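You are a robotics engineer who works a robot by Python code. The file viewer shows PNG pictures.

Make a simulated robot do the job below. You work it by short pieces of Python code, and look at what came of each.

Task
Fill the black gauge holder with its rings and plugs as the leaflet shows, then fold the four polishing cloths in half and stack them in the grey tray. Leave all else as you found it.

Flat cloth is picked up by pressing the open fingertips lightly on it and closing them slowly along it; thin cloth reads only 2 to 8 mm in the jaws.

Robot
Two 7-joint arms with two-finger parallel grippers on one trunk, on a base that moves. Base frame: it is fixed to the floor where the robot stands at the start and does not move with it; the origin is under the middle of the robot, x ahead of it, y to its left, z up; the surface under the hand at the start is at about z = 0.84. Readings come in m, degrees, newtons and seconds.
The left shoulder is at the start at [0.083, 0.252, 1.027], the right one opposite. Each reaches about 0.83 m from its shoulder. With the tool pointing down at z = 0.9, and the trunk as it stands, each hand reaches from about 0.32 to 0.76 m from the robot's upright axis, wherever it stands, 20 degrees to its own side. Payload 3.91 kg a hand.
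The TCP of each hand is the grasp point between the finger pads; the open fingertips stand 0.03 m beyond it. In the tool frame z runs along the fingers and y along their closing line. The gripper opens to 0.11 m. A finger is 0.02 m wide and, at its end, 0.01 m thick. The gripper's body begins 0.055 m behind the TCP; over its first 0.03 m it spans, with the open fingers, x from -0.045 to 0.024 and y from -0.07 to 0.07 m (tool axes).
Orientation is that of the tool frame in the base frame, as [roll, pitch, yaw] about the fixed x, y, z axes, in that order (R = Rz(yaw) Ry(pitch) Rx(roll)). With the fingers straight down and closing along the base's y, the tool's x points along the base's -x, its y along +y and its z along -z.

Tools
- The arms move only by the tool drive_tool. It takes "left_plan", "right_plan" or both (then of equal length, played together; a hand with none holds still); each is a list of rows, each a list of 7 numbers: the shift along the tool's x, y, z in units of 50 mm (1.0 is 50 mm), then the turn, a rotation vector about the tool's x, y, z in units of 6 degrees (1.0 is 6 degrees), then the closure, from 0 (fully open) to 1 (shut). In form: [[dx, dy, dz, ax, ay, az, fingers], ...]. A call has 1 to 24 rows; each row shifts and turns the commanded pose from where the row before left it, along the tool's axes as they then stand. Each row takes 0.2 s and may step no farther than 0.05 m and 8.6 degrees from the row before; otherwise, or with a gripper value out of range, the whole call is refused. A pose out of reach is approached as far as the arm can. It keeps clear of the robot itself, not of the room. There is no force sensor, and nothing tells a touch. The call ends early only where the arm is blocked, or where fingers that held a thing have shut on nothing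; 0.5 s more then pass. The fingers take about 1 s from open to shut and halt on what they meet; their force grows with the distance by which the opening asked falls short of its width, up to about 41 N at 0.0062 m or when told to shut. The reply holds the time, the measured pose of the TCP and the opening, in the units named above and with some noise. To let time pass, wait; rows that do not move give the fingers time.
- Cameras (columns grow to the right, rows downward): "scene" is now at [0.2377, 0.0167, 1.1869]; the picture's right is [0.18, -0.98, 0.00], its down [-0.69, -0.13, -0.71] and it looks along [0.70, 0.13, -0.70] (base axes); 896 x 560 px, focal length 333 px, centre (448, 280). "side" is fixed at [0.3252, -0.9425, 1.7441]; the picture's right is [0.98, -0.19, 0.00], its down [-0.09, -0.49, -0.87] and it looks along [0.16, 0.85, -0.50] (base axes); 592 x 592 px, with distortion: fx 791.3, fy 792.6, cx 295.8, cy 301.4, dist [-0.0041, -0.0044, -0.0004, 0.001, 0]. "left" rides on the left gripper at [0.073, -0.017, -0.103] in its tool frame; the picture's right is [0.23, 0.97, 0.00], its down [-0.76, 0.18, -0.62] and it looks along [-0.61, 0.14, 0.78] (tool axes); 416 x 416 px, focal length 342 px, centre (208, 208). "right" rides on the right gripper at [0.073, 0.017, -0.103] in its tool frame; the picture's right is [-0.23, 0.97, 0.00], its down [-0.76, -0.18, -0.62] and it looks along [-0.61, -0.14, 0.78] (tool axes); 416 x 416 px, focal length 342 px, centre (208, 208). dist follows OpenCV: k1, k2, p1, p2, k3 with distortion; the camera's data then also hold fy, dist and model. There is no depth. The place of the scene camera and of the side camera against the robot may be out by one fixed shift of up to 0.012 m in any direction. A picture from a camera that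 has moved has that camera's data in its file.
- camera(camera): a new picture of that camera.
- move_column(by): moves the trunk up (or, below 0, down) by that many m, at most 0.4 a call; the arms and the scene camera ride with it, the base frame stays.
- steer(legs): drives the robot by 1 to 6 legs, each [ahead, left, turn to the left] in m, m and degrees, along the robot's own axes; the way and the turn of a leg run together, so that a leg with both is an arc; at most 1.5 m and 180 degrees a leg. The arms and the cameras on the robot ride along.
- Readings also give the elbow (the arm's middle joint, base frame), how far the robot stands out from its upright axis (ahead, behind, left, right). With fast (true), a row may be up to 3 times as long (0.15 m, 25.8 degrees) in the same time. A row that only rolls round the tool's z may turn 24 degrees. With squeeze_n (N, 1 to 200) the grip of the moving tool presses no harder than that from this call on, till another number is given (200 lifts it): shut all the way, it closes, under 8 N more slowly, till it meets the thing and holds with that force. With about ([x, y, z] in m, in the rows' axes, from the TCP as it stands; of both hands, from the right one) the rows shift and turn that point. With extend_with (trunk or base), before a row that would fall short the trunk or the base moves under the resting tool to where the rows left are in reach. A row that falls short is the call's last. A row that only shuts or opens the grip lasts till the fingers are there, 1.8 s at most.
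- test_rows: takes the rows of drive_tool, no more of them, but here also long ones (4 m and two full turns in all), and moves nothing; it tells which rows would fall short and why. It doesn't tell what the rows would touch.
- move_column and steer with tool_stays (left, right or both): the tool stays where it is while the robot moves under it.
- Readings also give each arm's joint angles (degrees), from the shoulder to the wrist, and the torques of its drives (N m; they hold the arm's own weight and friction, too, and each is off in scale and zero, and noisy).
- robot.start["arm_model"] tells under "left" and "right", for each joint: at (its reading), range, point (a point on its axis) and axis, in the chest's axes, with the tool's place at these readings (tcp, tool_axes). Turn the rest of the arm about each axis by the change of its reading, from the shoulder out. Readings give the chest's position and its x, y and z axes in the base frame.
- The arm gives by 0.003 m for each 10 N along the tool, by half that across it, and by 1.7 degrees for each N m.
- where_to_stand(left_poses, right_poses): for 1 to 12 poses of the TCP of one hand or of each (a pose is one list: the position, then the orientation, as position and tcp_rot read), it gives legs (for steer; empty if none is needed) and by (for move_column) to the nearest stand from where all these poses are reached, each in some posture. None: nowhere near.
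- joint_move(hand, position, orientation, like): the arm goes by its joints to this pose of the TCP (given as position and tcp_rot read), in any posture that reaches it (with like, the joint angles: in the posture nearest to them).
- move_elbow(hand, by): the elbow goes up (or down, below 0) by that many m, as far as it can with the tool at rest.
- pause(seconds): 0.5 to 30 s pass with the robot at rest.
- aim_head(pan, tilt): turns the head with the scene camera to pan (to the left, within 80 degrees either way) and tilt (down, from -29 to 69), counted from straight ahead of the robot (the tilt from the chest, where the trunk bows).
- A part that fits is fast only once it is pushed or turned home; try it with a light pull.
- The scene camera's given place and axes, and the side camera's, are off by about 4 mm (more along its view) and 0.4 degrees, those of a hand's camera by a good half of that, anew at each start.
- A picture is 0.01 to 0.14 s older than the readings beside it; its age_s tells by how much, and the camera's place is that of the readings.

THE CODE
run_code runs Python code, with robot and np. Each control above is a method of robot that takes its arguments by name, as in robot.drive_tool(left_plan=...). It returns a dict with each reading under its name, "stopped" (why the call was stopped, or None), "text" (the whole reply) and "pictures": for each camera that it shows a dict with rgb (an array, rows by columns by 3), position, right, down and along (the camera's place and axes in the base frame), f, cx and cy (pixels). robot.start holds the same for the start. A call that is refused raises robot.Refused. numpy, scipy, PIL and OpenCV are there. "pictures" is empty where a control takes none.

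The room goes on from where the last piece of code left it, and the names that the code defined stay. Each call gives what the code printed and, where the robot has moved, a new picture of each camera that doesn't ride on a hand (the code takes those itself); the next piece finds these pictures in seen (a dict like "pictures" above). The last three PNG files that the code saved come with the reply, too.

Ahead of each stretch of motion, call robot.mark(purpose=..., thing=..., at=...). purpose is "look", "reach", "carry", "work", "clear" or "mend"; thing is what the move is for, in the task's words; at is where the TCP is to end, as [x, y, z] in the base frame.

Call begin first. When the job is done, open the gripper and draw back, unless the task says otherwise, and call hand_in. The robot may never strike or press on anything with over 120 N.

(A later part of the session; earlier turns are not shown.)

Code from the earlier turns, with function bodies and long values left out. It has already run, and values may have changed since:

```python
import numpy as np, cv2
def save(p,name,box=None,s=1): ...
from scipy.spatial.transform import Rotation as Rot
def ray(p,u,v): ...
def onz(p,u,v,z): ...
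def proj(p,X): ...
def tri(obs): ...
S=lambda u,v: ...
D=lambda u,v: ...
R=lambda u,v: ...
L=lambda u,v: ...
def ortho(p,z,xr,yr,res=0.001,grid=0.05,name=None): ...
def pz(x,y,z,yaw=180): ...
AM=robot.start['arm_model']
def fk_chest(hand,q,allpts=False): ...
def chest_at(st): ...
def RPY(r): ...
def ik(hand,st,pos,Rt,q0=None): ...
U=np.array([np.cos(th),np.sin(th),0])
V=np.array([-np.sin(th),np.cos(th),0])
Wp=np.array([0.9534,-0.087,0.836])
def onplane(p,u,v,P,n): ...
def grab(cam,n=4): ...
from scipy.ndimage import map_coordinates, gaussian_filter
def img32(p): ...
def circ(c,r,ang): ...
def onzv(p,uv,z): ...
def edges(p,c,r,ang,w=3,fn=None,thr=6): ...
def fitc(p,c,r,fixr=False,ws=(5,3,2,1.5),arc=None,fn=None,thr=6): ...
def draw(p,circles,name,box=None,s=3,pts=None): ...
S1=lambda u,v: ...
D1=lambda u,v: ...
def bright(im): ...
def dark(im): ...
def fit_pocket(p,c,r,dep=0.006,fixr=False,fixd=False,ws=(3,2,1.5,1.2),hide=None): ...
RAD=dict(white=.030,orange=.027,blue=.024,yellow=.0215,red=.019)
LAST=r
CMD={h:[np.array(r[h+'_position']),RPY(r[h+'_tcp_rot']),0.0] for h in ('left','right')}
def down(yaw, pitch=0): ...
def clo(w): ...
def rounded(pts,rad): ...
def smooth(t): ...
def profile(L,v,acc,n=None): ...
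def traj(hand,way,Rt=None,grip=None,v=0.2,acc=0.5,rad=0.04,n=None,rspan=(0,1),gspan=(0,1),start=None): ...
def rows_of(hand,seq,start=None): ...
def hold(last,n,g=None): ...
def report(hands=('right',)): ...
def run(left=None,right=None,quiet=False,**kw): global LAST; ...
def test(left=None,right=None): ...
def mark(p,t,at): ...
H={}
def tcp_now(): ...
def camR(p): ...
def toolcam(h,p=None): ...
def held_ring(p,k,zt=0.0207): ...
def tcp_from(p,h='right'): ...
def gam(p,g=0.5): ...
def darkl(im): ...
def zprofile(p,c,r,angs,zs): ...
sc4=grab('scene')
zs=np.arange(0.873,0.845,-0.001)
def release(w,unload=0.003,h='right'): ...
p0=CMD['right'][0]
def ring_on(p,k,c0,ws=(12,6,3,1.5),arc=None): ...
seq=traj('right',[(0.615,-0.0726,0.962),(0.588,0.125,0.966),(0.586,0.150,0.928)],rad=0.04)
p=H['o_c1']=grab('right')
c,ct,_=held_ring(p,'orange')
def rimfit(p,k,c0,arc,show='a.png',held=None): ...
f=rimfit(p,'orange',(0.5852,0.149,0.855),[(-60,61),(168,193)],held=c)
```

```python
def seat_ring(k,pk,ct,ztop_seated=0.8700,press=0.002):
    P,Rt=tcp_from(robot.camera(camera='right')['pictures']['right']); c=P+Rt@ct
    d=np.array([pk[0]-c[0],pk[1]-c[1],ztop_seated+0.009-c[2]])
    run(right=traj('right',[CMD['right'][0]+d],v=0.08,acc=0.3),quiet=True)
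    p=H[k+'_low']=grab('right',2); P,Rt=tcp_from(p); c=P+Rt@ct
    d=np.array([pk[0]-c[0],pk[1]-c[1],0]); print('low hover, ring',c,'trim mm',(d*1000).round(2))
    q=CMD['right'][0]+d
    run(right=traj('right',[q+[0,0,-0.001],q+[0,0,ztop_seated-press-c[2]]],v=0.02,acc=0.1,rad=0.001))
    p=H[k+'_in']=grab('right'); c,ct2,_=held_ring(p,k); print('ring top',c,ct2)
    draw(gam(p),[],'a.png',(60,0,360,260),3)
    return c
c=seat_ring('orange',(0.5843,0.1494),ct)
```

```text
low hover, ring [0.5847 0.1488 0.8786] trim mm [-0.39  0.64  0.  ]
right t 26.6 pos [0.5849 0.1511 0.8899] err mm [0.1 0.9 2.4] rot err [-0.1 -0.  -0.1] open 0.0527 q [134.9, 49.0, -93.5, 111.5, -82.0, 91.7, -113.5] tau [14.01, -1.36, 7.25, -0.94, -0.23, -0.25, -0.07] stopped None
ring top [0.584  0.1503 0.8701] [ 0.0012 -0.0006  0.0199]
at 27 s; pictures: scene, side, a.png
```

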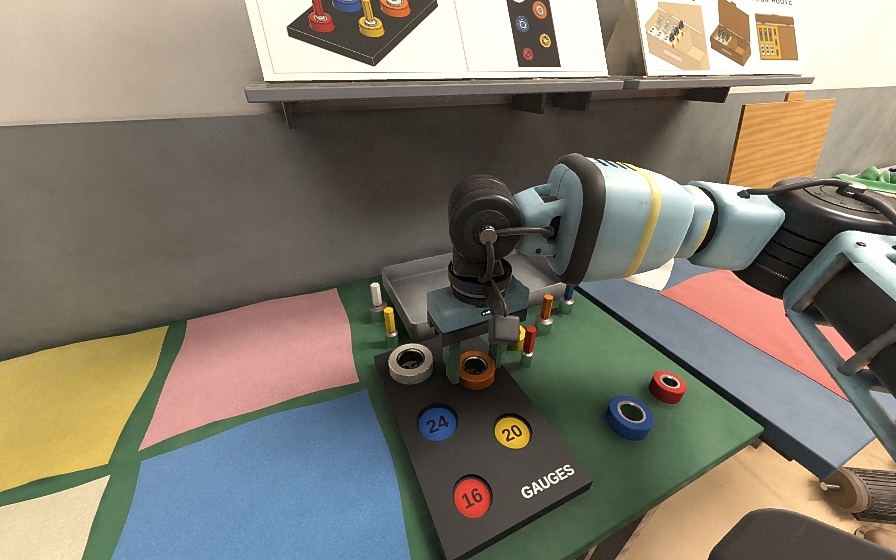

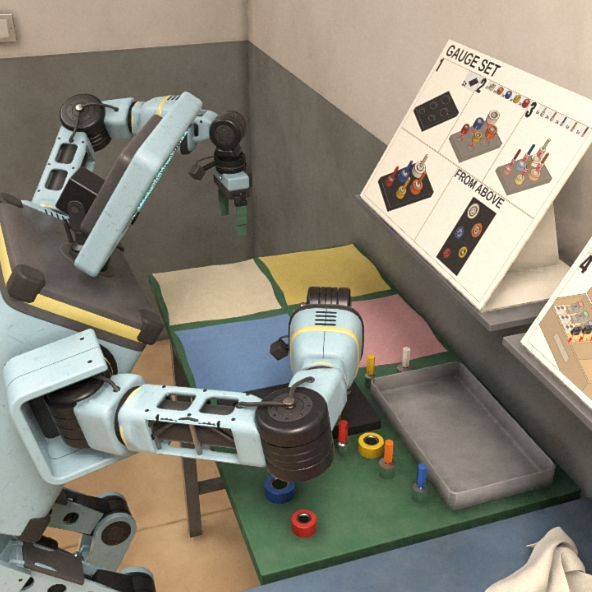

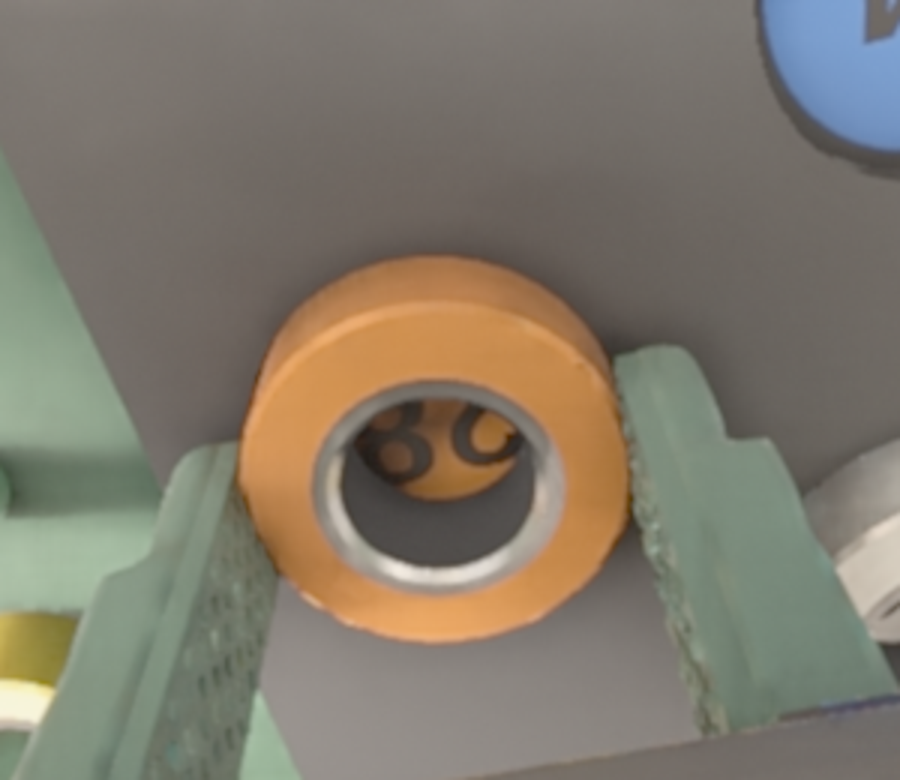

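```python
mark('clear','orange ring',(0.58,0.148,0.925))
run(right=release(0.070,0.0018),quiet=True)
mark('reach','blue ring',(0.473,-0.006,0.877))
p0=CMD['right'][0]
seq=traj('right',[p0+[0,0,0.04],(0.515,0.105,0.935),(0.473,-0.006,0.915)],rad=0.04)
test(right=seq); run(right=seq)
p=H['b_hov']=grab('right')
c,cb=ring_on(p,'blue',(0.4715,-0.0065,0.858))
draw(p,[(c,RAD['blue'])],'a.png',None,2)
```

```text
every row is in reach
right t 29.4 pos [ 0.4727 -0.0056  0.9156] err mm [-0.3  0.4  0.6] rot err [-0.1 -0.1 -0. ] open 0.0698 q [137.6, 84.2, -86.9, 136.6, -77.1, 100.2, -122.4] tau [8.34, -3.39, 6.27, -2.05, -0.07, 0.07, -0.12] stopped None
blue at z0 [ 0.4706 -0.0055  0.858 ] D 47.56 n 84 | by diameter [ 0.4713 -0.0056  0.8564]
at 29 s; pictures: scene, side, a.png
```

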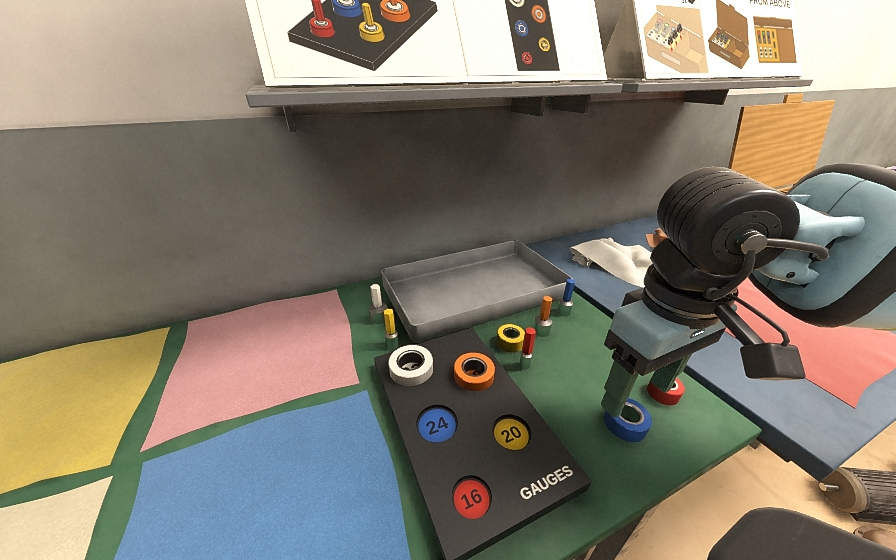

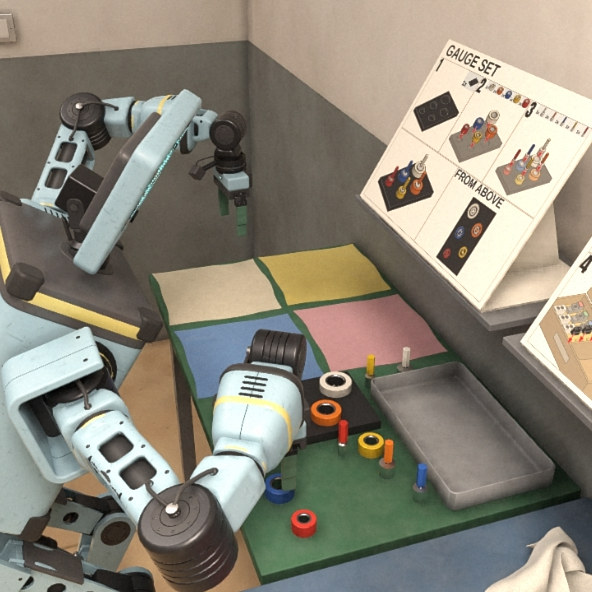

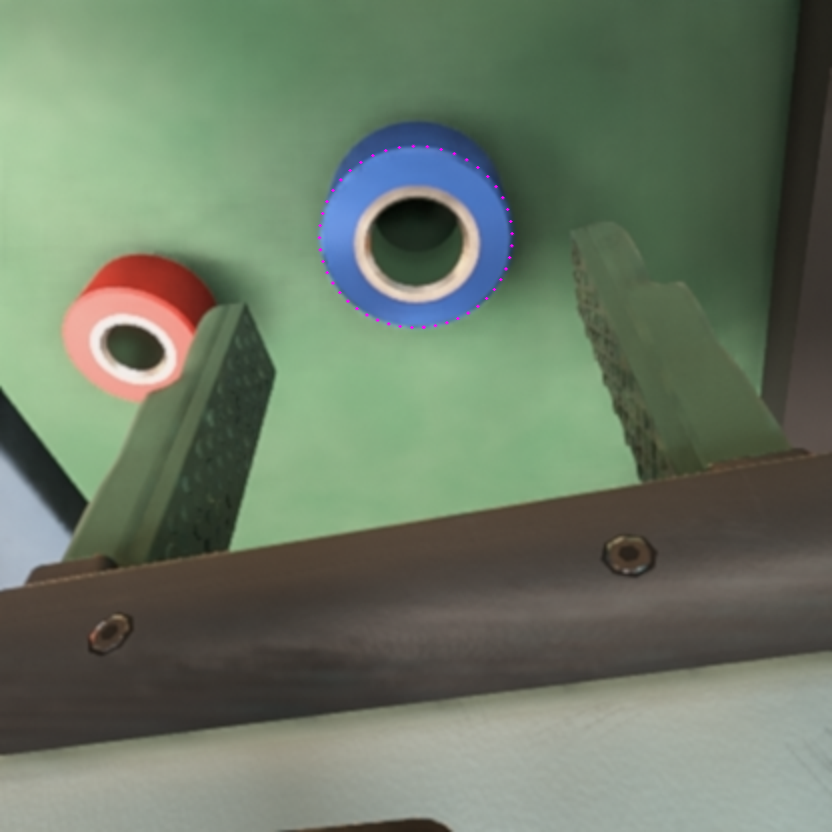

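```python
run(right=traj('right',[(0.4725,-0.005,0.877)],v=0.1,acc=0.3),quiet=True)
run(right=hold(CMD['right'],1,clo(0.038)))
p=H['b_grip']=grab('right'); c,ct,_=held_ring(p,'blue'); print(c,ct)
assert abs(LAST['right_opening']-0.047)<0.002
mark('carry','blue ring',(0.531,0.2163,0.889))
seq=traj('right',[(0.4725,-0.005,0.925),(0.515,0.18,0.937),(0.531,0.2163,0.925)],rad=0.04)
run(right=seq)
p=H['b_c1']=grab('right'); c,ct,_=held_ring(p,'blue'); print(c,ct)
f=rimfit(p,'blue',(0.530,0.2155,0.854),[(-57,58),(168,193)],held=c)
```

```text
right t 31.4 pos [ 0.473  -0.0049  0.8778] err mm [0.5 0.1 0.8] rot err [-0.1 -0.1 -0.1] open 0.0474 q [132.4, 85.2, -89.6, 138.1, -83.3, 95.2, -122.8] tau [7.71, -2.72, 6.67, -1.33, -0.02, 0.01, -0.16] stopped None
[ 0.4711 -0.0053  0.8577] [ 0.0018 -0.0004  0.0201]
right t 33.8 pos [0.5317 0.217  0.9251] err mm [0.7 0.7 0.1] rot err [ 0.   0.  -0.1] open 0.0474 q [138.3, 39.6, -90.7, 115.8, -76.7, 92.7, -99.5] tau [15.94, -0.08, 7.96, -1.82, -0.01, -0.09, -0.12] stopped None
[0.5299 0.2161 0.9056] [ 0.0019 -0.0006  0.0197]
rim [0.53   0.2163 0.853 ] D 49.55 48 48 0.09 | fixed D [0.5297 0.2163 0.853 ] 0.09
rim [0.5295 0.2163 0.854 ] D 49.26 48 48 0.09 | fixed D [0.5295 0.2163 0.854 ] 0.1
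rim [0.5291 0.2164 0.855 ] D 48.97 48 48 0.09 | fixed D [0.5291 0.2164 0.855 ] 0.1
at 34 s; pictures: scene, side, a.png
```

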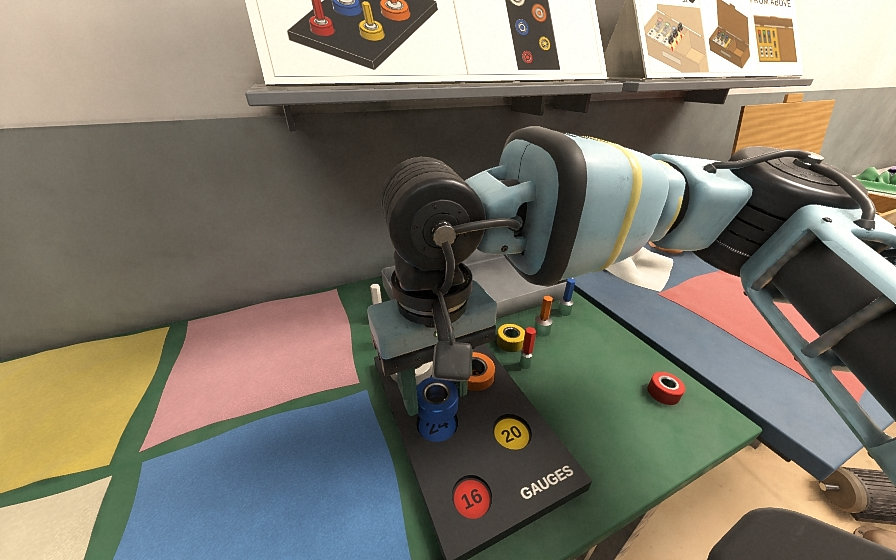

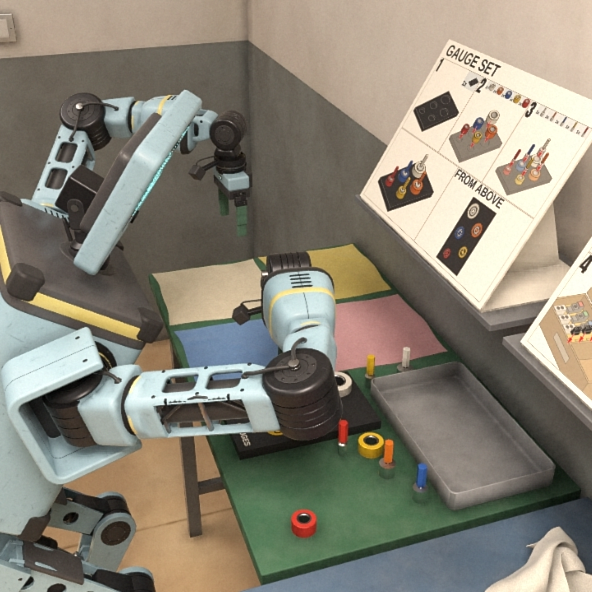

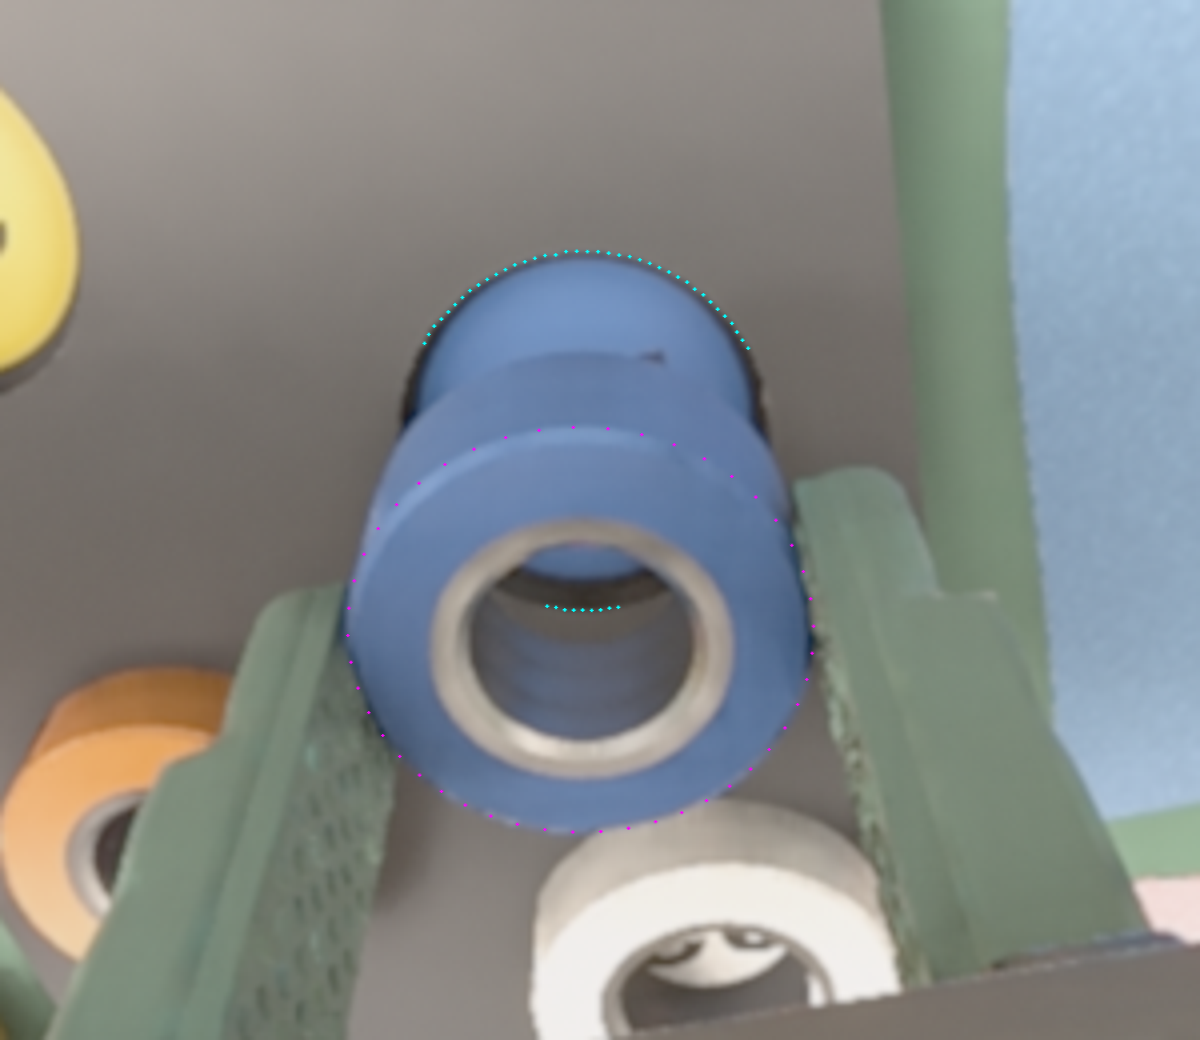

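```python
def seat_ring(k,pk,ct,ztop_seated=0.8700,press=0.002):
    P,Rt=tcp_from(robot.camera(camera='right')['pictures']['right']); c=P+Rt@ct
    d=np.array([pk[0]-c[0],pk[1]-c[1],ztop_seated+0.009-c[2]])
    run(right=traj('right',[CMD['right'][0]+d],v=0.08,acc=0.3),quiet=True)
    p=H[k+'_low']=grab('right',2); P,Rt=tcp_from(p); c=P+Rt@ct
    d=np.array([pk[0]-c[0],pk[1]-c[1],0])*0.6; print('low hover, ring',c,'trim mm',(d*1000).round(2))
    q=CMD['right'][0]+d
    run(right=traj('right',[q+[0,0,-0.001],q+[0,0,ztop_seated-press-c[2]]],v=0.02,acc=0.1,rad=0.001))
    p=H[k+'_in']=grab('right'); c,ct2,_=held_ring(p,k); print('ring top',c,ct2)
    draw(gam(p),[],'a.png',(60,0,360,260),3)
    return c
c=seat_ring('blue',(0.5294,0.2163),ct)
```

```text
low hover, ring [0.5293 0.2164 0.8796] trim mm [ 0.04 -0.04  0.  ]
right t 36.0 pos [0.5316 0.2172 0.8897] err mm [1.1 0.8 2.9] rot err [ 0.   0.  -0.1] open 0.0474 q [134.5, 39.9, -92.6, 117.2, -81.2, 90.0, -98.8] tau [14.51, -1.01, 6.81, -1.81, -0.2, -0.01, -0.09] stopped None
ring top [0.5296 0.2165 0.8703] [ 0.0021 -0.0005  0.0192]
at 36 s; pictures: scene, side, a.png
```

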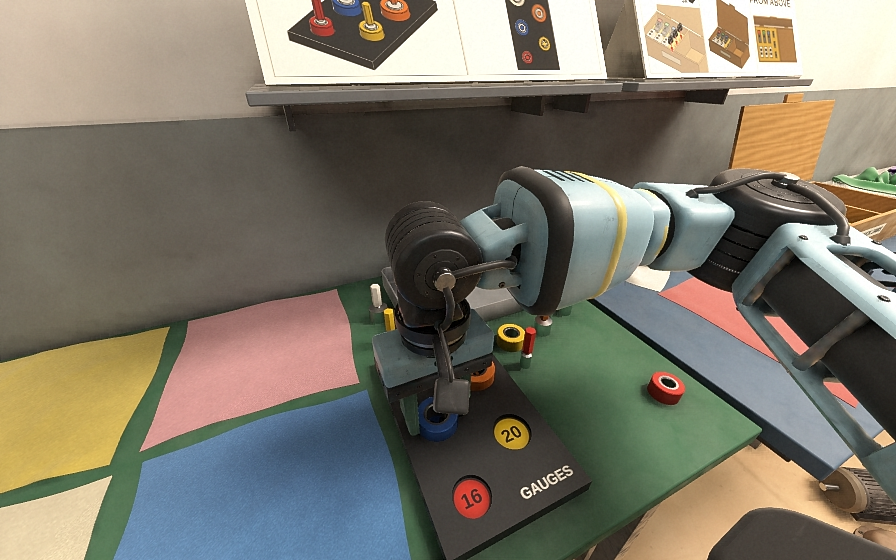

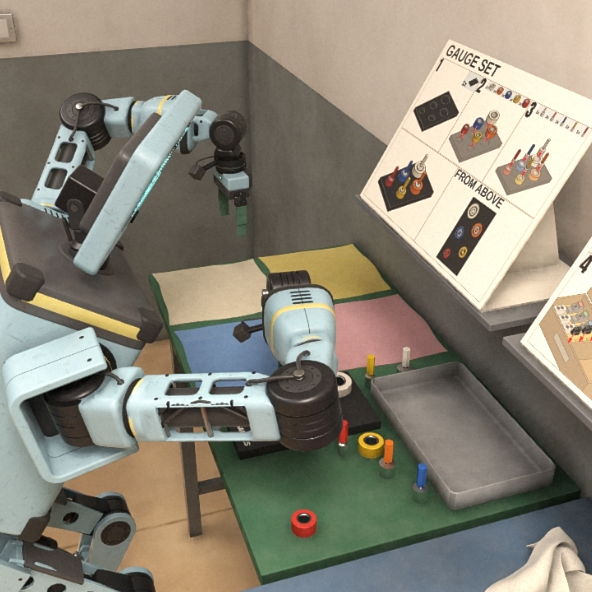

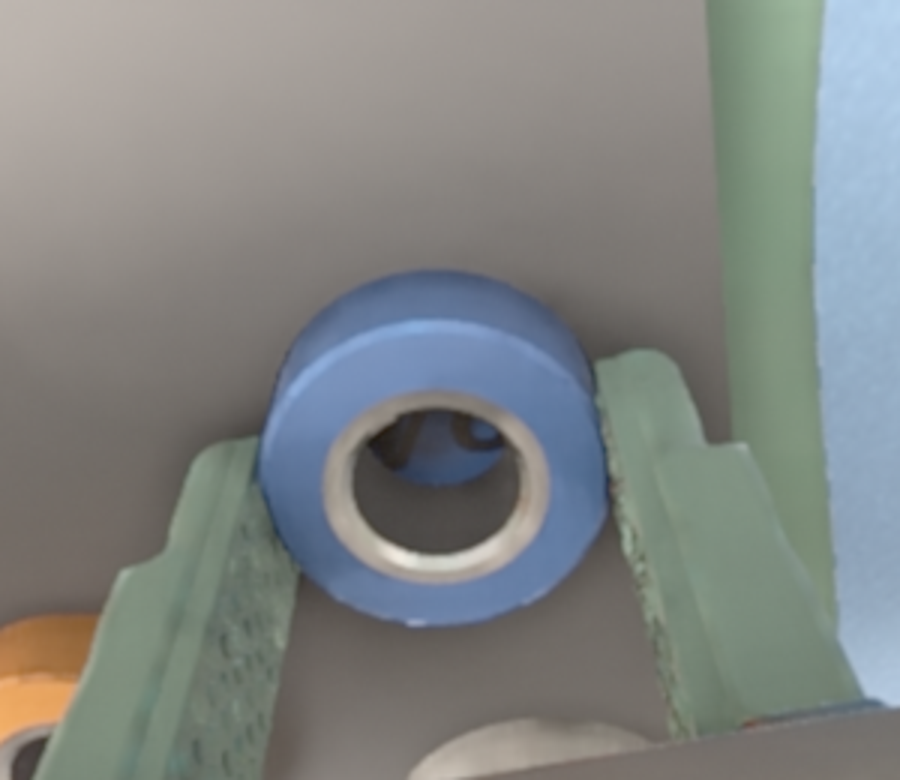

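```python
def arm_pts(h,rr=None,q=None):
    rr=rr or LAST; A=np.array(rr['chest axes']).T; c=np.array(rr['chest position']); q=rr[h+'_joint angles'] if q is None else q
    m=AM[h]; Rm=np.eye(3); t=np.zeros(3); P=[];AX=[]
    for i in range(7):
        a=np.array(m['axis'][i]);a/=np.linalg.norm(a);p=np.array(m['point'][i])
        P.append(A@(Rm@p+t)+c); AX.append(A@Rm@a)
        Ri=Rot.from_rotvec(a*np.radians(q[i]-m['at'][i])).as_matrix(); t=Rm@(p-Ri@p)+t; Rm=Rm@Ri
    return np.array(P),np.array(AX)
def cyl(c,a,r,ts,n=36):
    u=np.cross(a,[0,0,1.]) if abs(a[2])<0.9 else np.cross(a,[1.,0,0]);u/=np.linalg.norm(u);v=np.cross(a,u); an=np.linspace(0,2*np.pi,n,endpoint=False)
    return np.concatenate([c+a*t+r*(np.cos(an)[:,None]*u+np.sin(an)[:,None]*v) for t in ts])
P,AX=arm_pts('right'); print(P,AX)
fa=P[5]-P[4]; fa/=np.linalg.norm(fa)
pts=np.r_[cyl(P[5],AX[5],0.04,[-0.04,0.04]),cyl(P[5],-fa,0.055,[0.075,0.14])]
a=grab('scene',1);b=grab('side',1)
draw(a,[],'a.png',(350,120,750,420),3,proj(a,pts)); draw(b,[],'b.png',(220,230,420,450),5,proj(b,pts))
```

```text
[[ 0.1787  0.1094  1.0272]
 [ 0.1932  0.0409  1.0272]
 [ 0.2803 -0.0061  1.0409]
 [ 0.4973 -0.0893  1.0748]
 [ 0.5285  0.0084  1.0793]
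 [ 0.5318  0.2173  1.0791]
 [ 0.5318  0.2173  1.0242]] [[ 0.2074 -0.9783  0.    ]
 [ 0.1742  0.0369 -0.9841]
 [ 0.8715 -0.471   0.1366]
 [-0.1532  0.0031  0.9882]
 [ 0.0159  0.9999 -0.0007]
 [-0.9998  0.016  -0.0002]
 [ 0.0001 -0.0007 -1.    ]]
at 36 s; pictures: a.png, b.png
```

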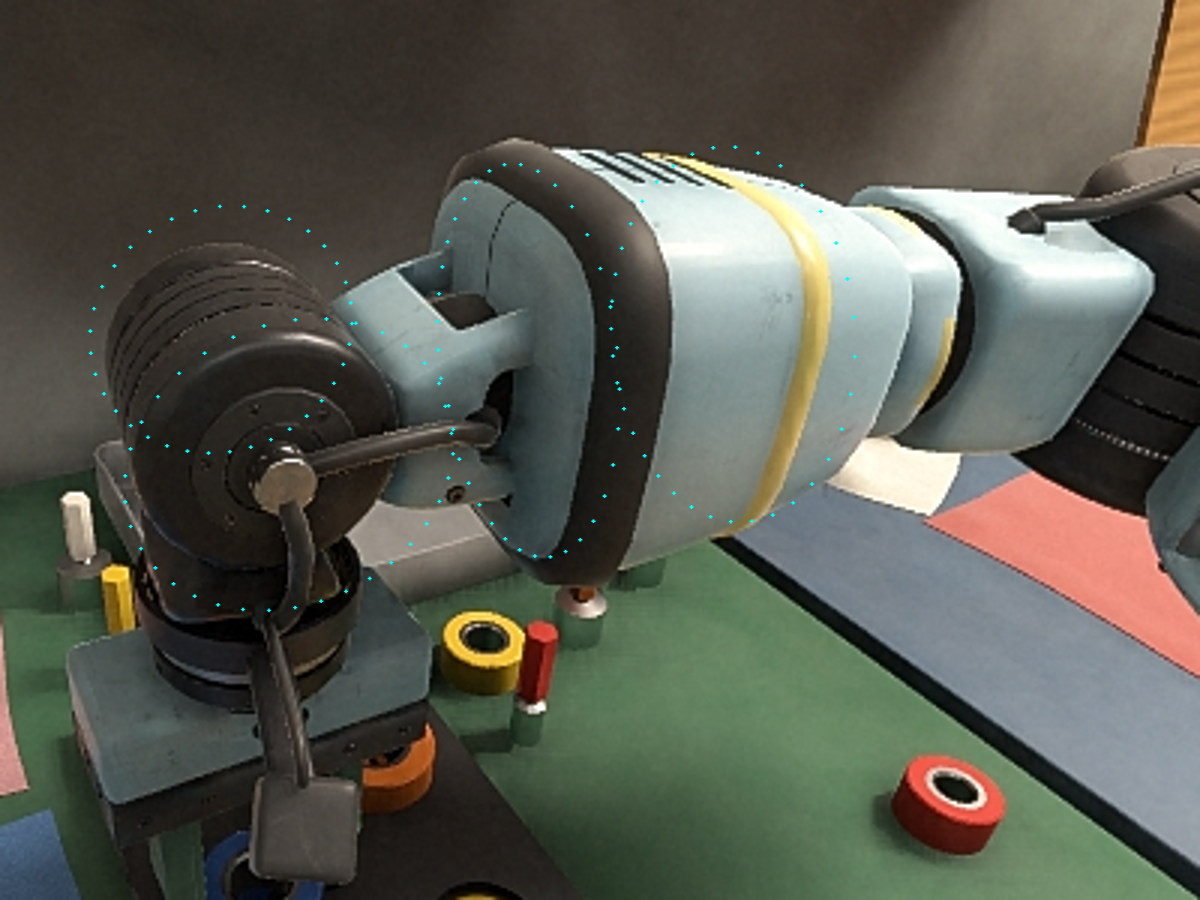

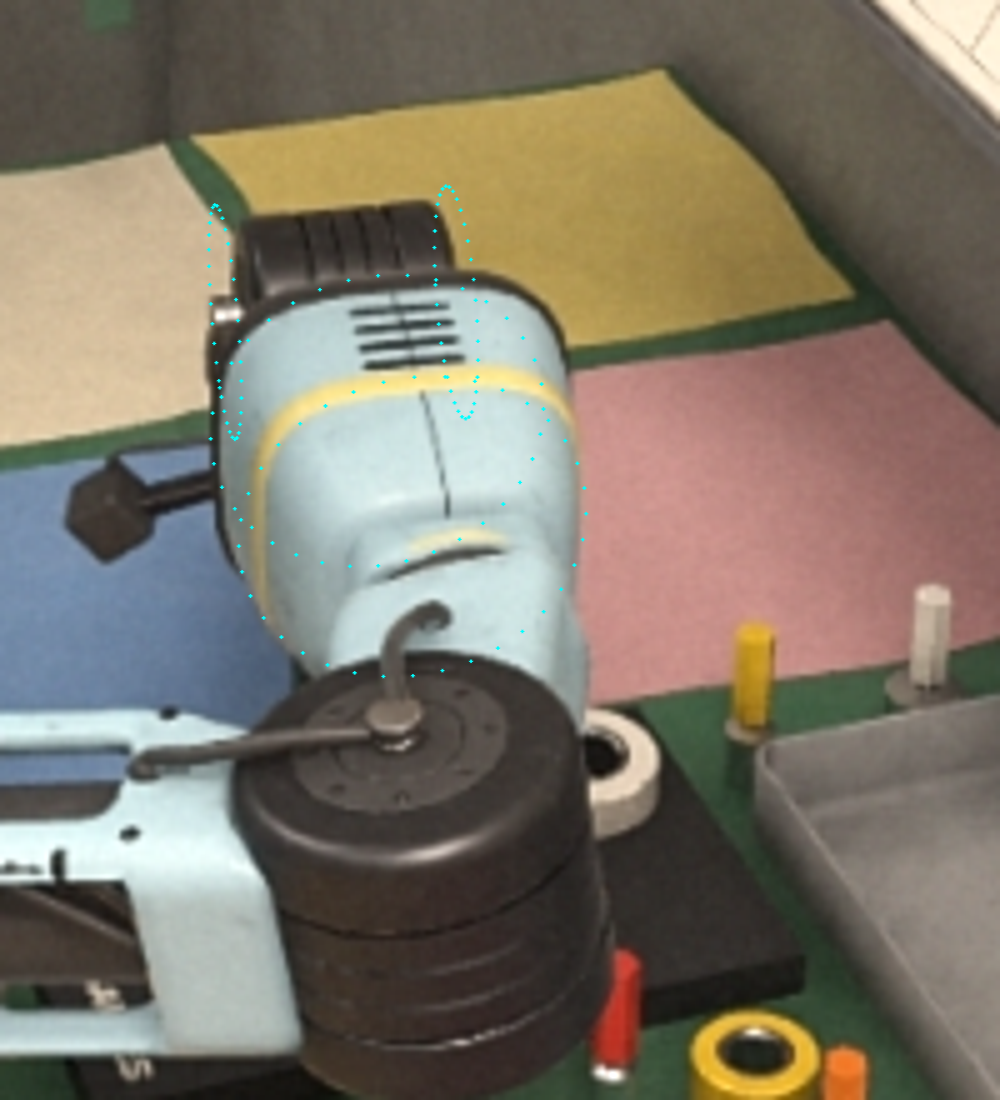

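```python
SH=np.array([0.6846,0.354,1.187])
def box_d(P,lo,hi): return np.linalg.norm(np.maximum(np.maximum(lo-P,P-hi),0),axis=-1)
def uvz(P): P=np.atleast_2d(P); return np.stack([P@U,P@V,P[:,2]],-1)
uw=Wp@U; us=SH@U-0.003; vs=SH@V
def clearance(h,seq,st=None,step=1,verbose=False):
    st=st or LAST['robot x, y, heading']; q=np.array(LAST[h+'_joint angles'],float); worst={}
    c,A=chest_at(st); rr={'chest axes':A.T,'chest position':c}
    for i,(p,Rm,g) in list(enumerate(seq))[::-1][::step][::-1]:
        q,e,el=ik(h,st,p,Rm,q); P,AX=arm_pts(h,rr,q); fa=AX[4]*np.sign(AX[4]@(P[5]-P[4]))
        sg=1 if h=='right' else -1
        S=[(P[5],.05),(P[5]-fa*.09,.068),(P[5]-fa*.135,.066),(P[5]-fa*.22,.05),(P[3],.08),(p+Rm@[0.082,0.019*sg,-0.114],.026)]
        S+=[(p+Rm@[x,y,z],.005) for x in(-.042,.021) for y in(-.072,.072) for z in(-.058,-.11)]+[(p+Rm@[0,0,-.14],.04)]
        C=uvz(np.array([s[0] for s in S])); r_=np.array([s[1] for s in S])
        d={'shelf':(box_d(C,np.array([us,-1.0,1.168]),np.array([uw,vs,1.6]))-r_).min(),'wall':(uw-C[:,0]-r_).min(),'table':(C[:,2]-0.837-r_).min(),'ikerr':-e/1000}
        if verbose: print(i,p.round(3),q.round(0),{k:round(v*1000) for k,v in d.items()},el.round(2))
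        for k,v in d.items():
            if k not in worst or v<worst[k][0]: worst[k]=(round(float(v),4),i)
    print(h,worst,'q end',q.round(0)); return worst
mark('clear','blue ring',(0.535,0.21,0.93))
run(right=release(0.060,0.0022),quiet=True)
mark('reach','yellow ring',(0.644,0.069,0.877))
p0=CMD['right'][0]
seq=traj('right',[p0+[0,0,0.045],(0.605,0.135,0.958),(0.644,0.072,0.958),(0.644,0.069,0.925)],down(-20),rad=0.03,rspan=(0.12,0.75))
clearance('right',seq); test(right=seq); run(right=seq)
p=H['y_hov']=grab('right')
c,cb=ring_on(p,'yellow',(0.6425,0.069,0.858))
draw(p,[(c,RAD['yellow'])],'a.png',None,2)
```

```text
right {'shelf': (0.0338, 6), 'wall': (0.2096, 7), 'table': (0.1132, 0), 'ikerr': (-0.0, 8)} q end [ 138.   56.  -93.  100.  -81.   96. -103.]
every row is in reach
right t 38.9 pos [0.6441 0.0694 0.9255] err mm [0.1 0.4 0.5] rot err [-0.  0. -0.] open 0.0605 q [137.8, 55.4, -93.3, 99.4, -81.1, 96.5, -103.8] tau [15.62, -2.32, 8.34, -1.47, -0.2, -0.12, -0.15] stopped None
yellow at z0 [0.6423 0.0659 0.858 ] D 42.86 n 82 | by diameter [0.6425 0.0657 0.8574]
at 39 s; pictures: scene, side, a.png
```

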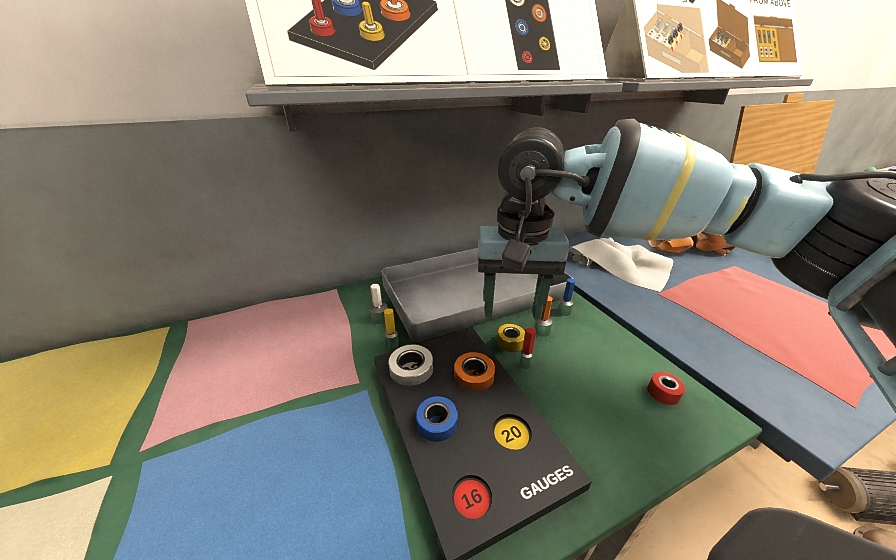

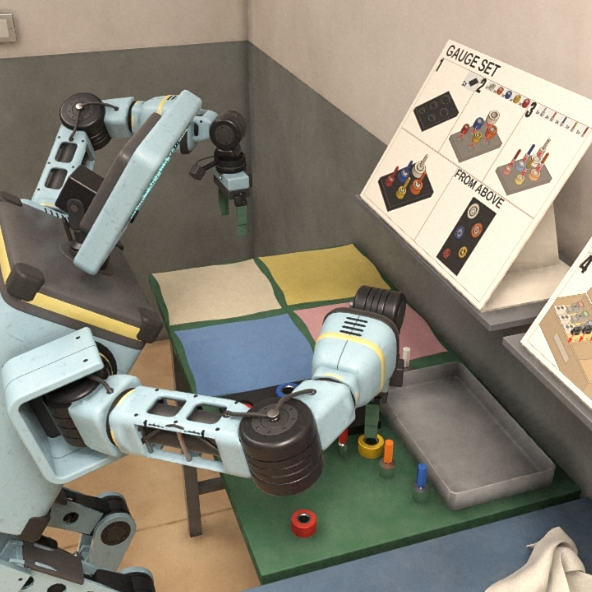

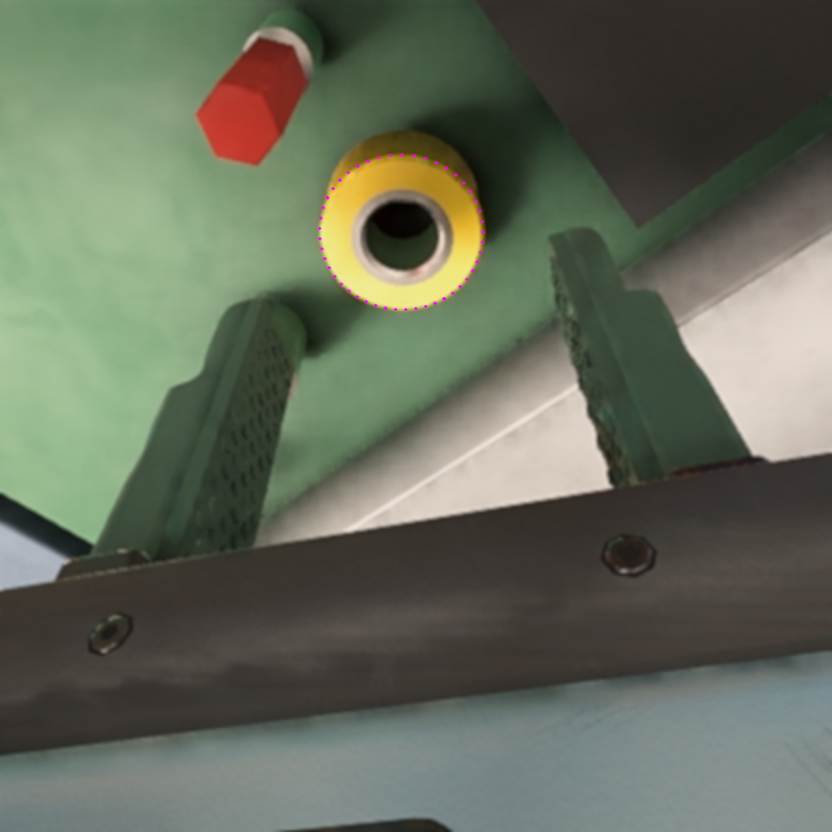

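```python
run(right=traj('right',[(0.6438,0.0662,0.905),(0.6438,0.066,0.877)],v=0.08,acc=0.3,rad=0.005),quiet=True)
run(right=hold(CMD['right'],1,clo(0.033)))
p=H['y_grip']=grab('right'); c,ct,_=held_ring(p,'yellow'); print(c,ct)
assert abs(LAST['right_opening']-0.042)<0.002
mark('carry','yellow ring',(0.495,0.137,0.889))
seq=traj('right',[(0.6438,0.067,0.968),(0.52,0.128,0.962),(0.495,0.137,0.921)],down(8),rad=0.035,rspan=(0.25,0.9))
run(right=seq)
p=H['y_c1']=grab('right'); c,ct,_=held_ring(p,'yellow'); print(c,ct)
f=rimfit(p,'yellow',(0.4938,0.1365,0.854),[(-57,58),(171,190)],held=c)
```

```text
right t 41.0 pos [0.6434 0.0662 0.8782] err mm [-0.4  0.2  1.2] rot err [-0.  0. -0.] open 0.0425 q [134.0, 56.7, -96.3, 101.2, -84.3, 90.9, -103.7] tau [15.25, -2.06, 8.13, -1.54, -0.2, -0.05, -0.24] stopped None
[0.6423 0.0658 0.8578] [ 0.0009 -0.0006  0.0205]
right t 43.2 pos [0.4953 0.1373 0.9216] err mm [0.3 0.3 0.6] rot err [ 0.1  0.2 -0.2] open 0.0425 q [140.1, 55.1, -91.0, 129.3, -75.1, 93.5, -101.3] tau [12.86, -2.76, 7.31, -2.9, -0.08, -0.27, -0.12] stopped None
[0.4948 0.1369 0.901 ] [ 0.0006 -0.0004  0.0207]
rim [0.4934 0.1374 0.853 ] D 44.7 46 46 0.16 | fixed D [0.4931 0.1374 0.853 ] 0.15
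rim [0.493  0.1374 0.854 ] D 44.43 46 46 0.16 | fixed D [0.4928 0.1374 0.854 ] 0.17
rim [0.4926 0.1375 0.855 ] D 44.18 46 46 0.15 | fixed D [0.4925 0.1375 0.855 ] 0.16
at 43 s; pictures: scene, side, a.png
```

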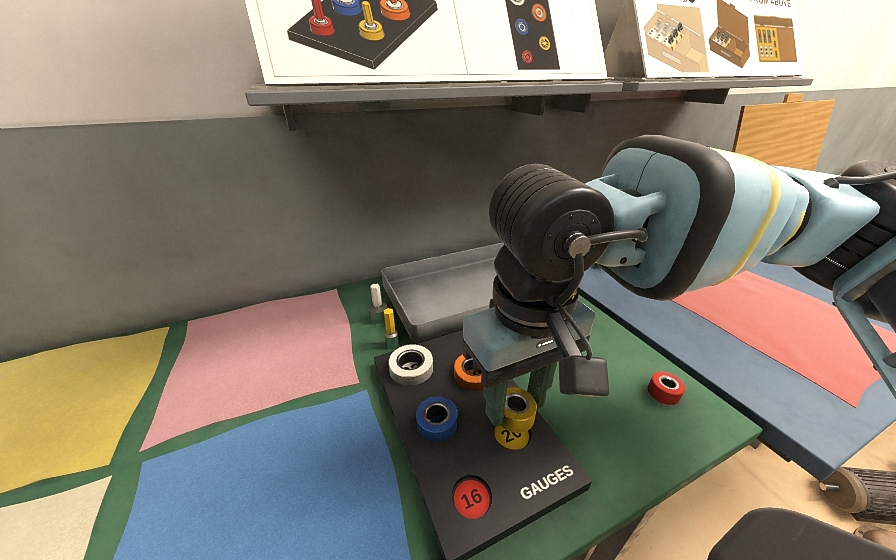

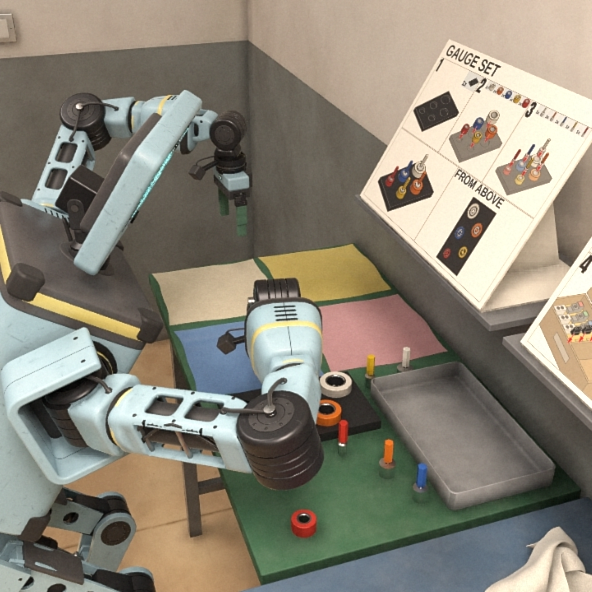

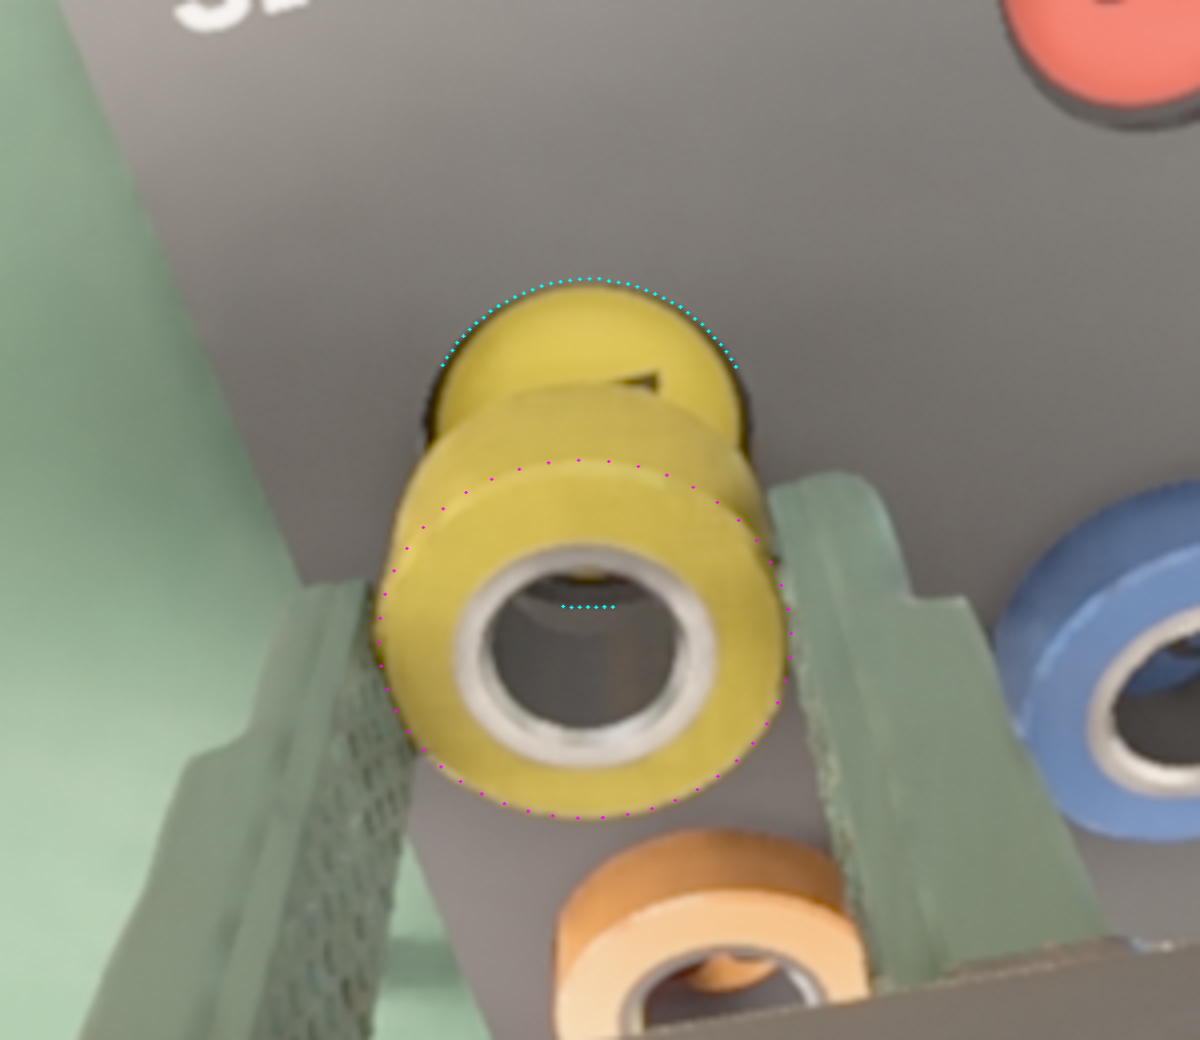

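```python
c=seat_ring('yellow',(0.4929,0.1374),np.array([0.0008,-0.0005,0.0206]))
```

```text
low hover, ring [0.4929 0.1378 0.8786] trim mm [ 0.01 -0.22  0.  ]
right t 45.3 pos [0.4938 0.1376 0.8904] err mm [0.5 0.3 2.2] rot err [-0.   0.2 -0.2] open 0.0425 q [136.3, 55.6, -92.7, 131.0, -80.0, 91.0, -100.5] tau [11.64, -1.93, 5.95, -1.22, -0.15, -0.1, -0.01] stopped None
ring top [0.4929 0.1371 0.8704] [ 0.001  -0.0004  0.0201]
at 45 s; pictures: scene, side, a.png
```

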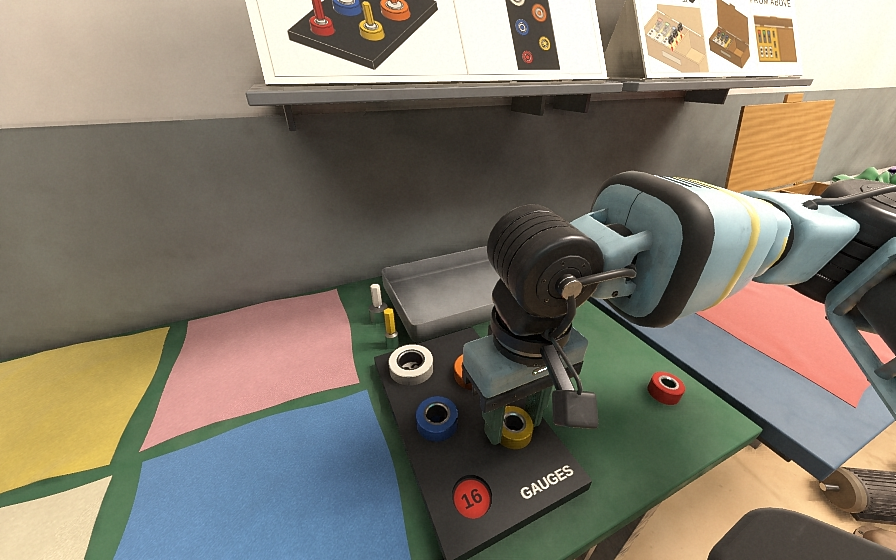

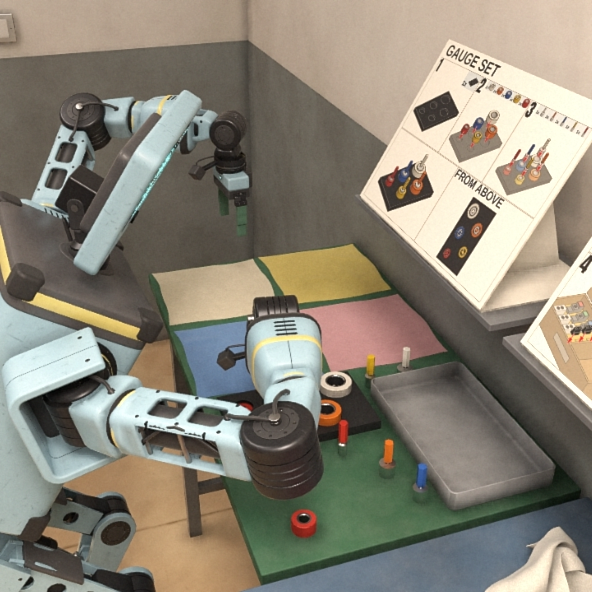

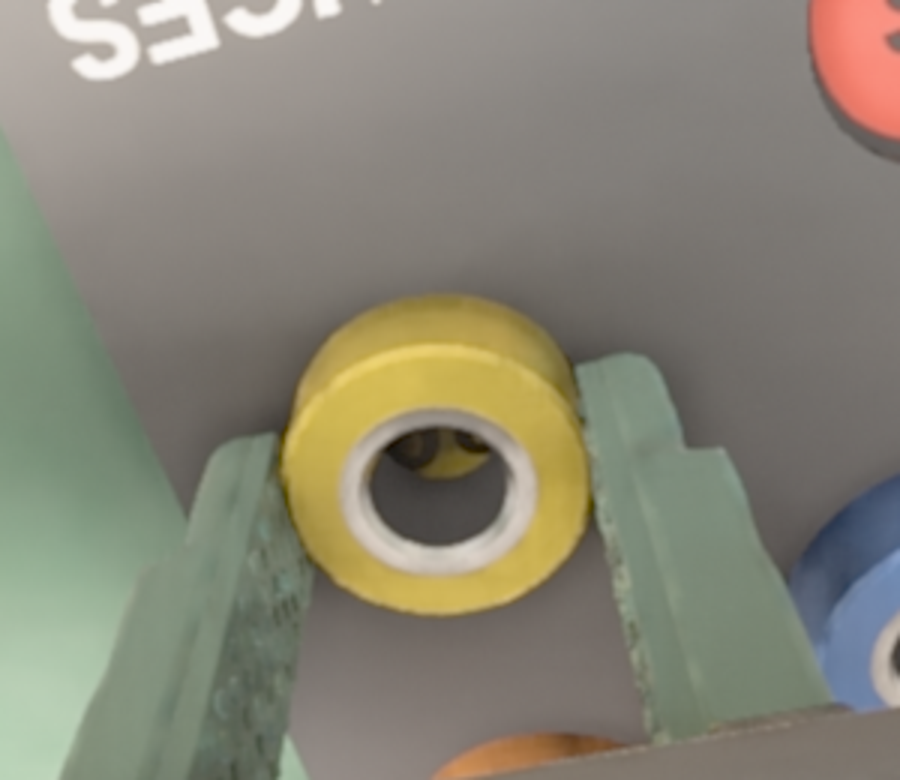

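```python
mark('clear','yellow ring',(0.493,0.13,0.925))
run(right=release(0.060,0.0016),quiet=True)
mark('reach','red ring',(0.496,-0.086,0.877))
p0=CMD['right'][0]
seq=traj('right',[p0+[0,0,0.038],(0.496,-0.06,0.93),(0.496,-0.086,0.912)],rad=0.035)
test(right=seq); run(right=seq)
p=H['r_hov']=grab('right')
c,cb=ring_on(p,'red',(0.4945,-0.0865,0.858))
draw(p,[(c,RAD['red'])],'a.png',None,2)
```

```text
every row is in reach
right t 48.2 pos [ 0.4963 -0.0857  0.9135] err mm [0.3 0.3 1.5] rot err [-0.   0.2 -0.2] open 0.0605 q [136.6, 93.4, -86.7, 127.6, -80.8, 102.9, -140.7] tau [6.52, -3.49, 6.83, -1.65, -0.16, -0.11, -0.11] stopped None
red at z0 [ 0.4934 -0.0858  0.858 ] D 37.8 n 88 | by diameter [ 0.4938 -0.0859  0.8572]
at 48 s; pictures: scene, side, a.png
```

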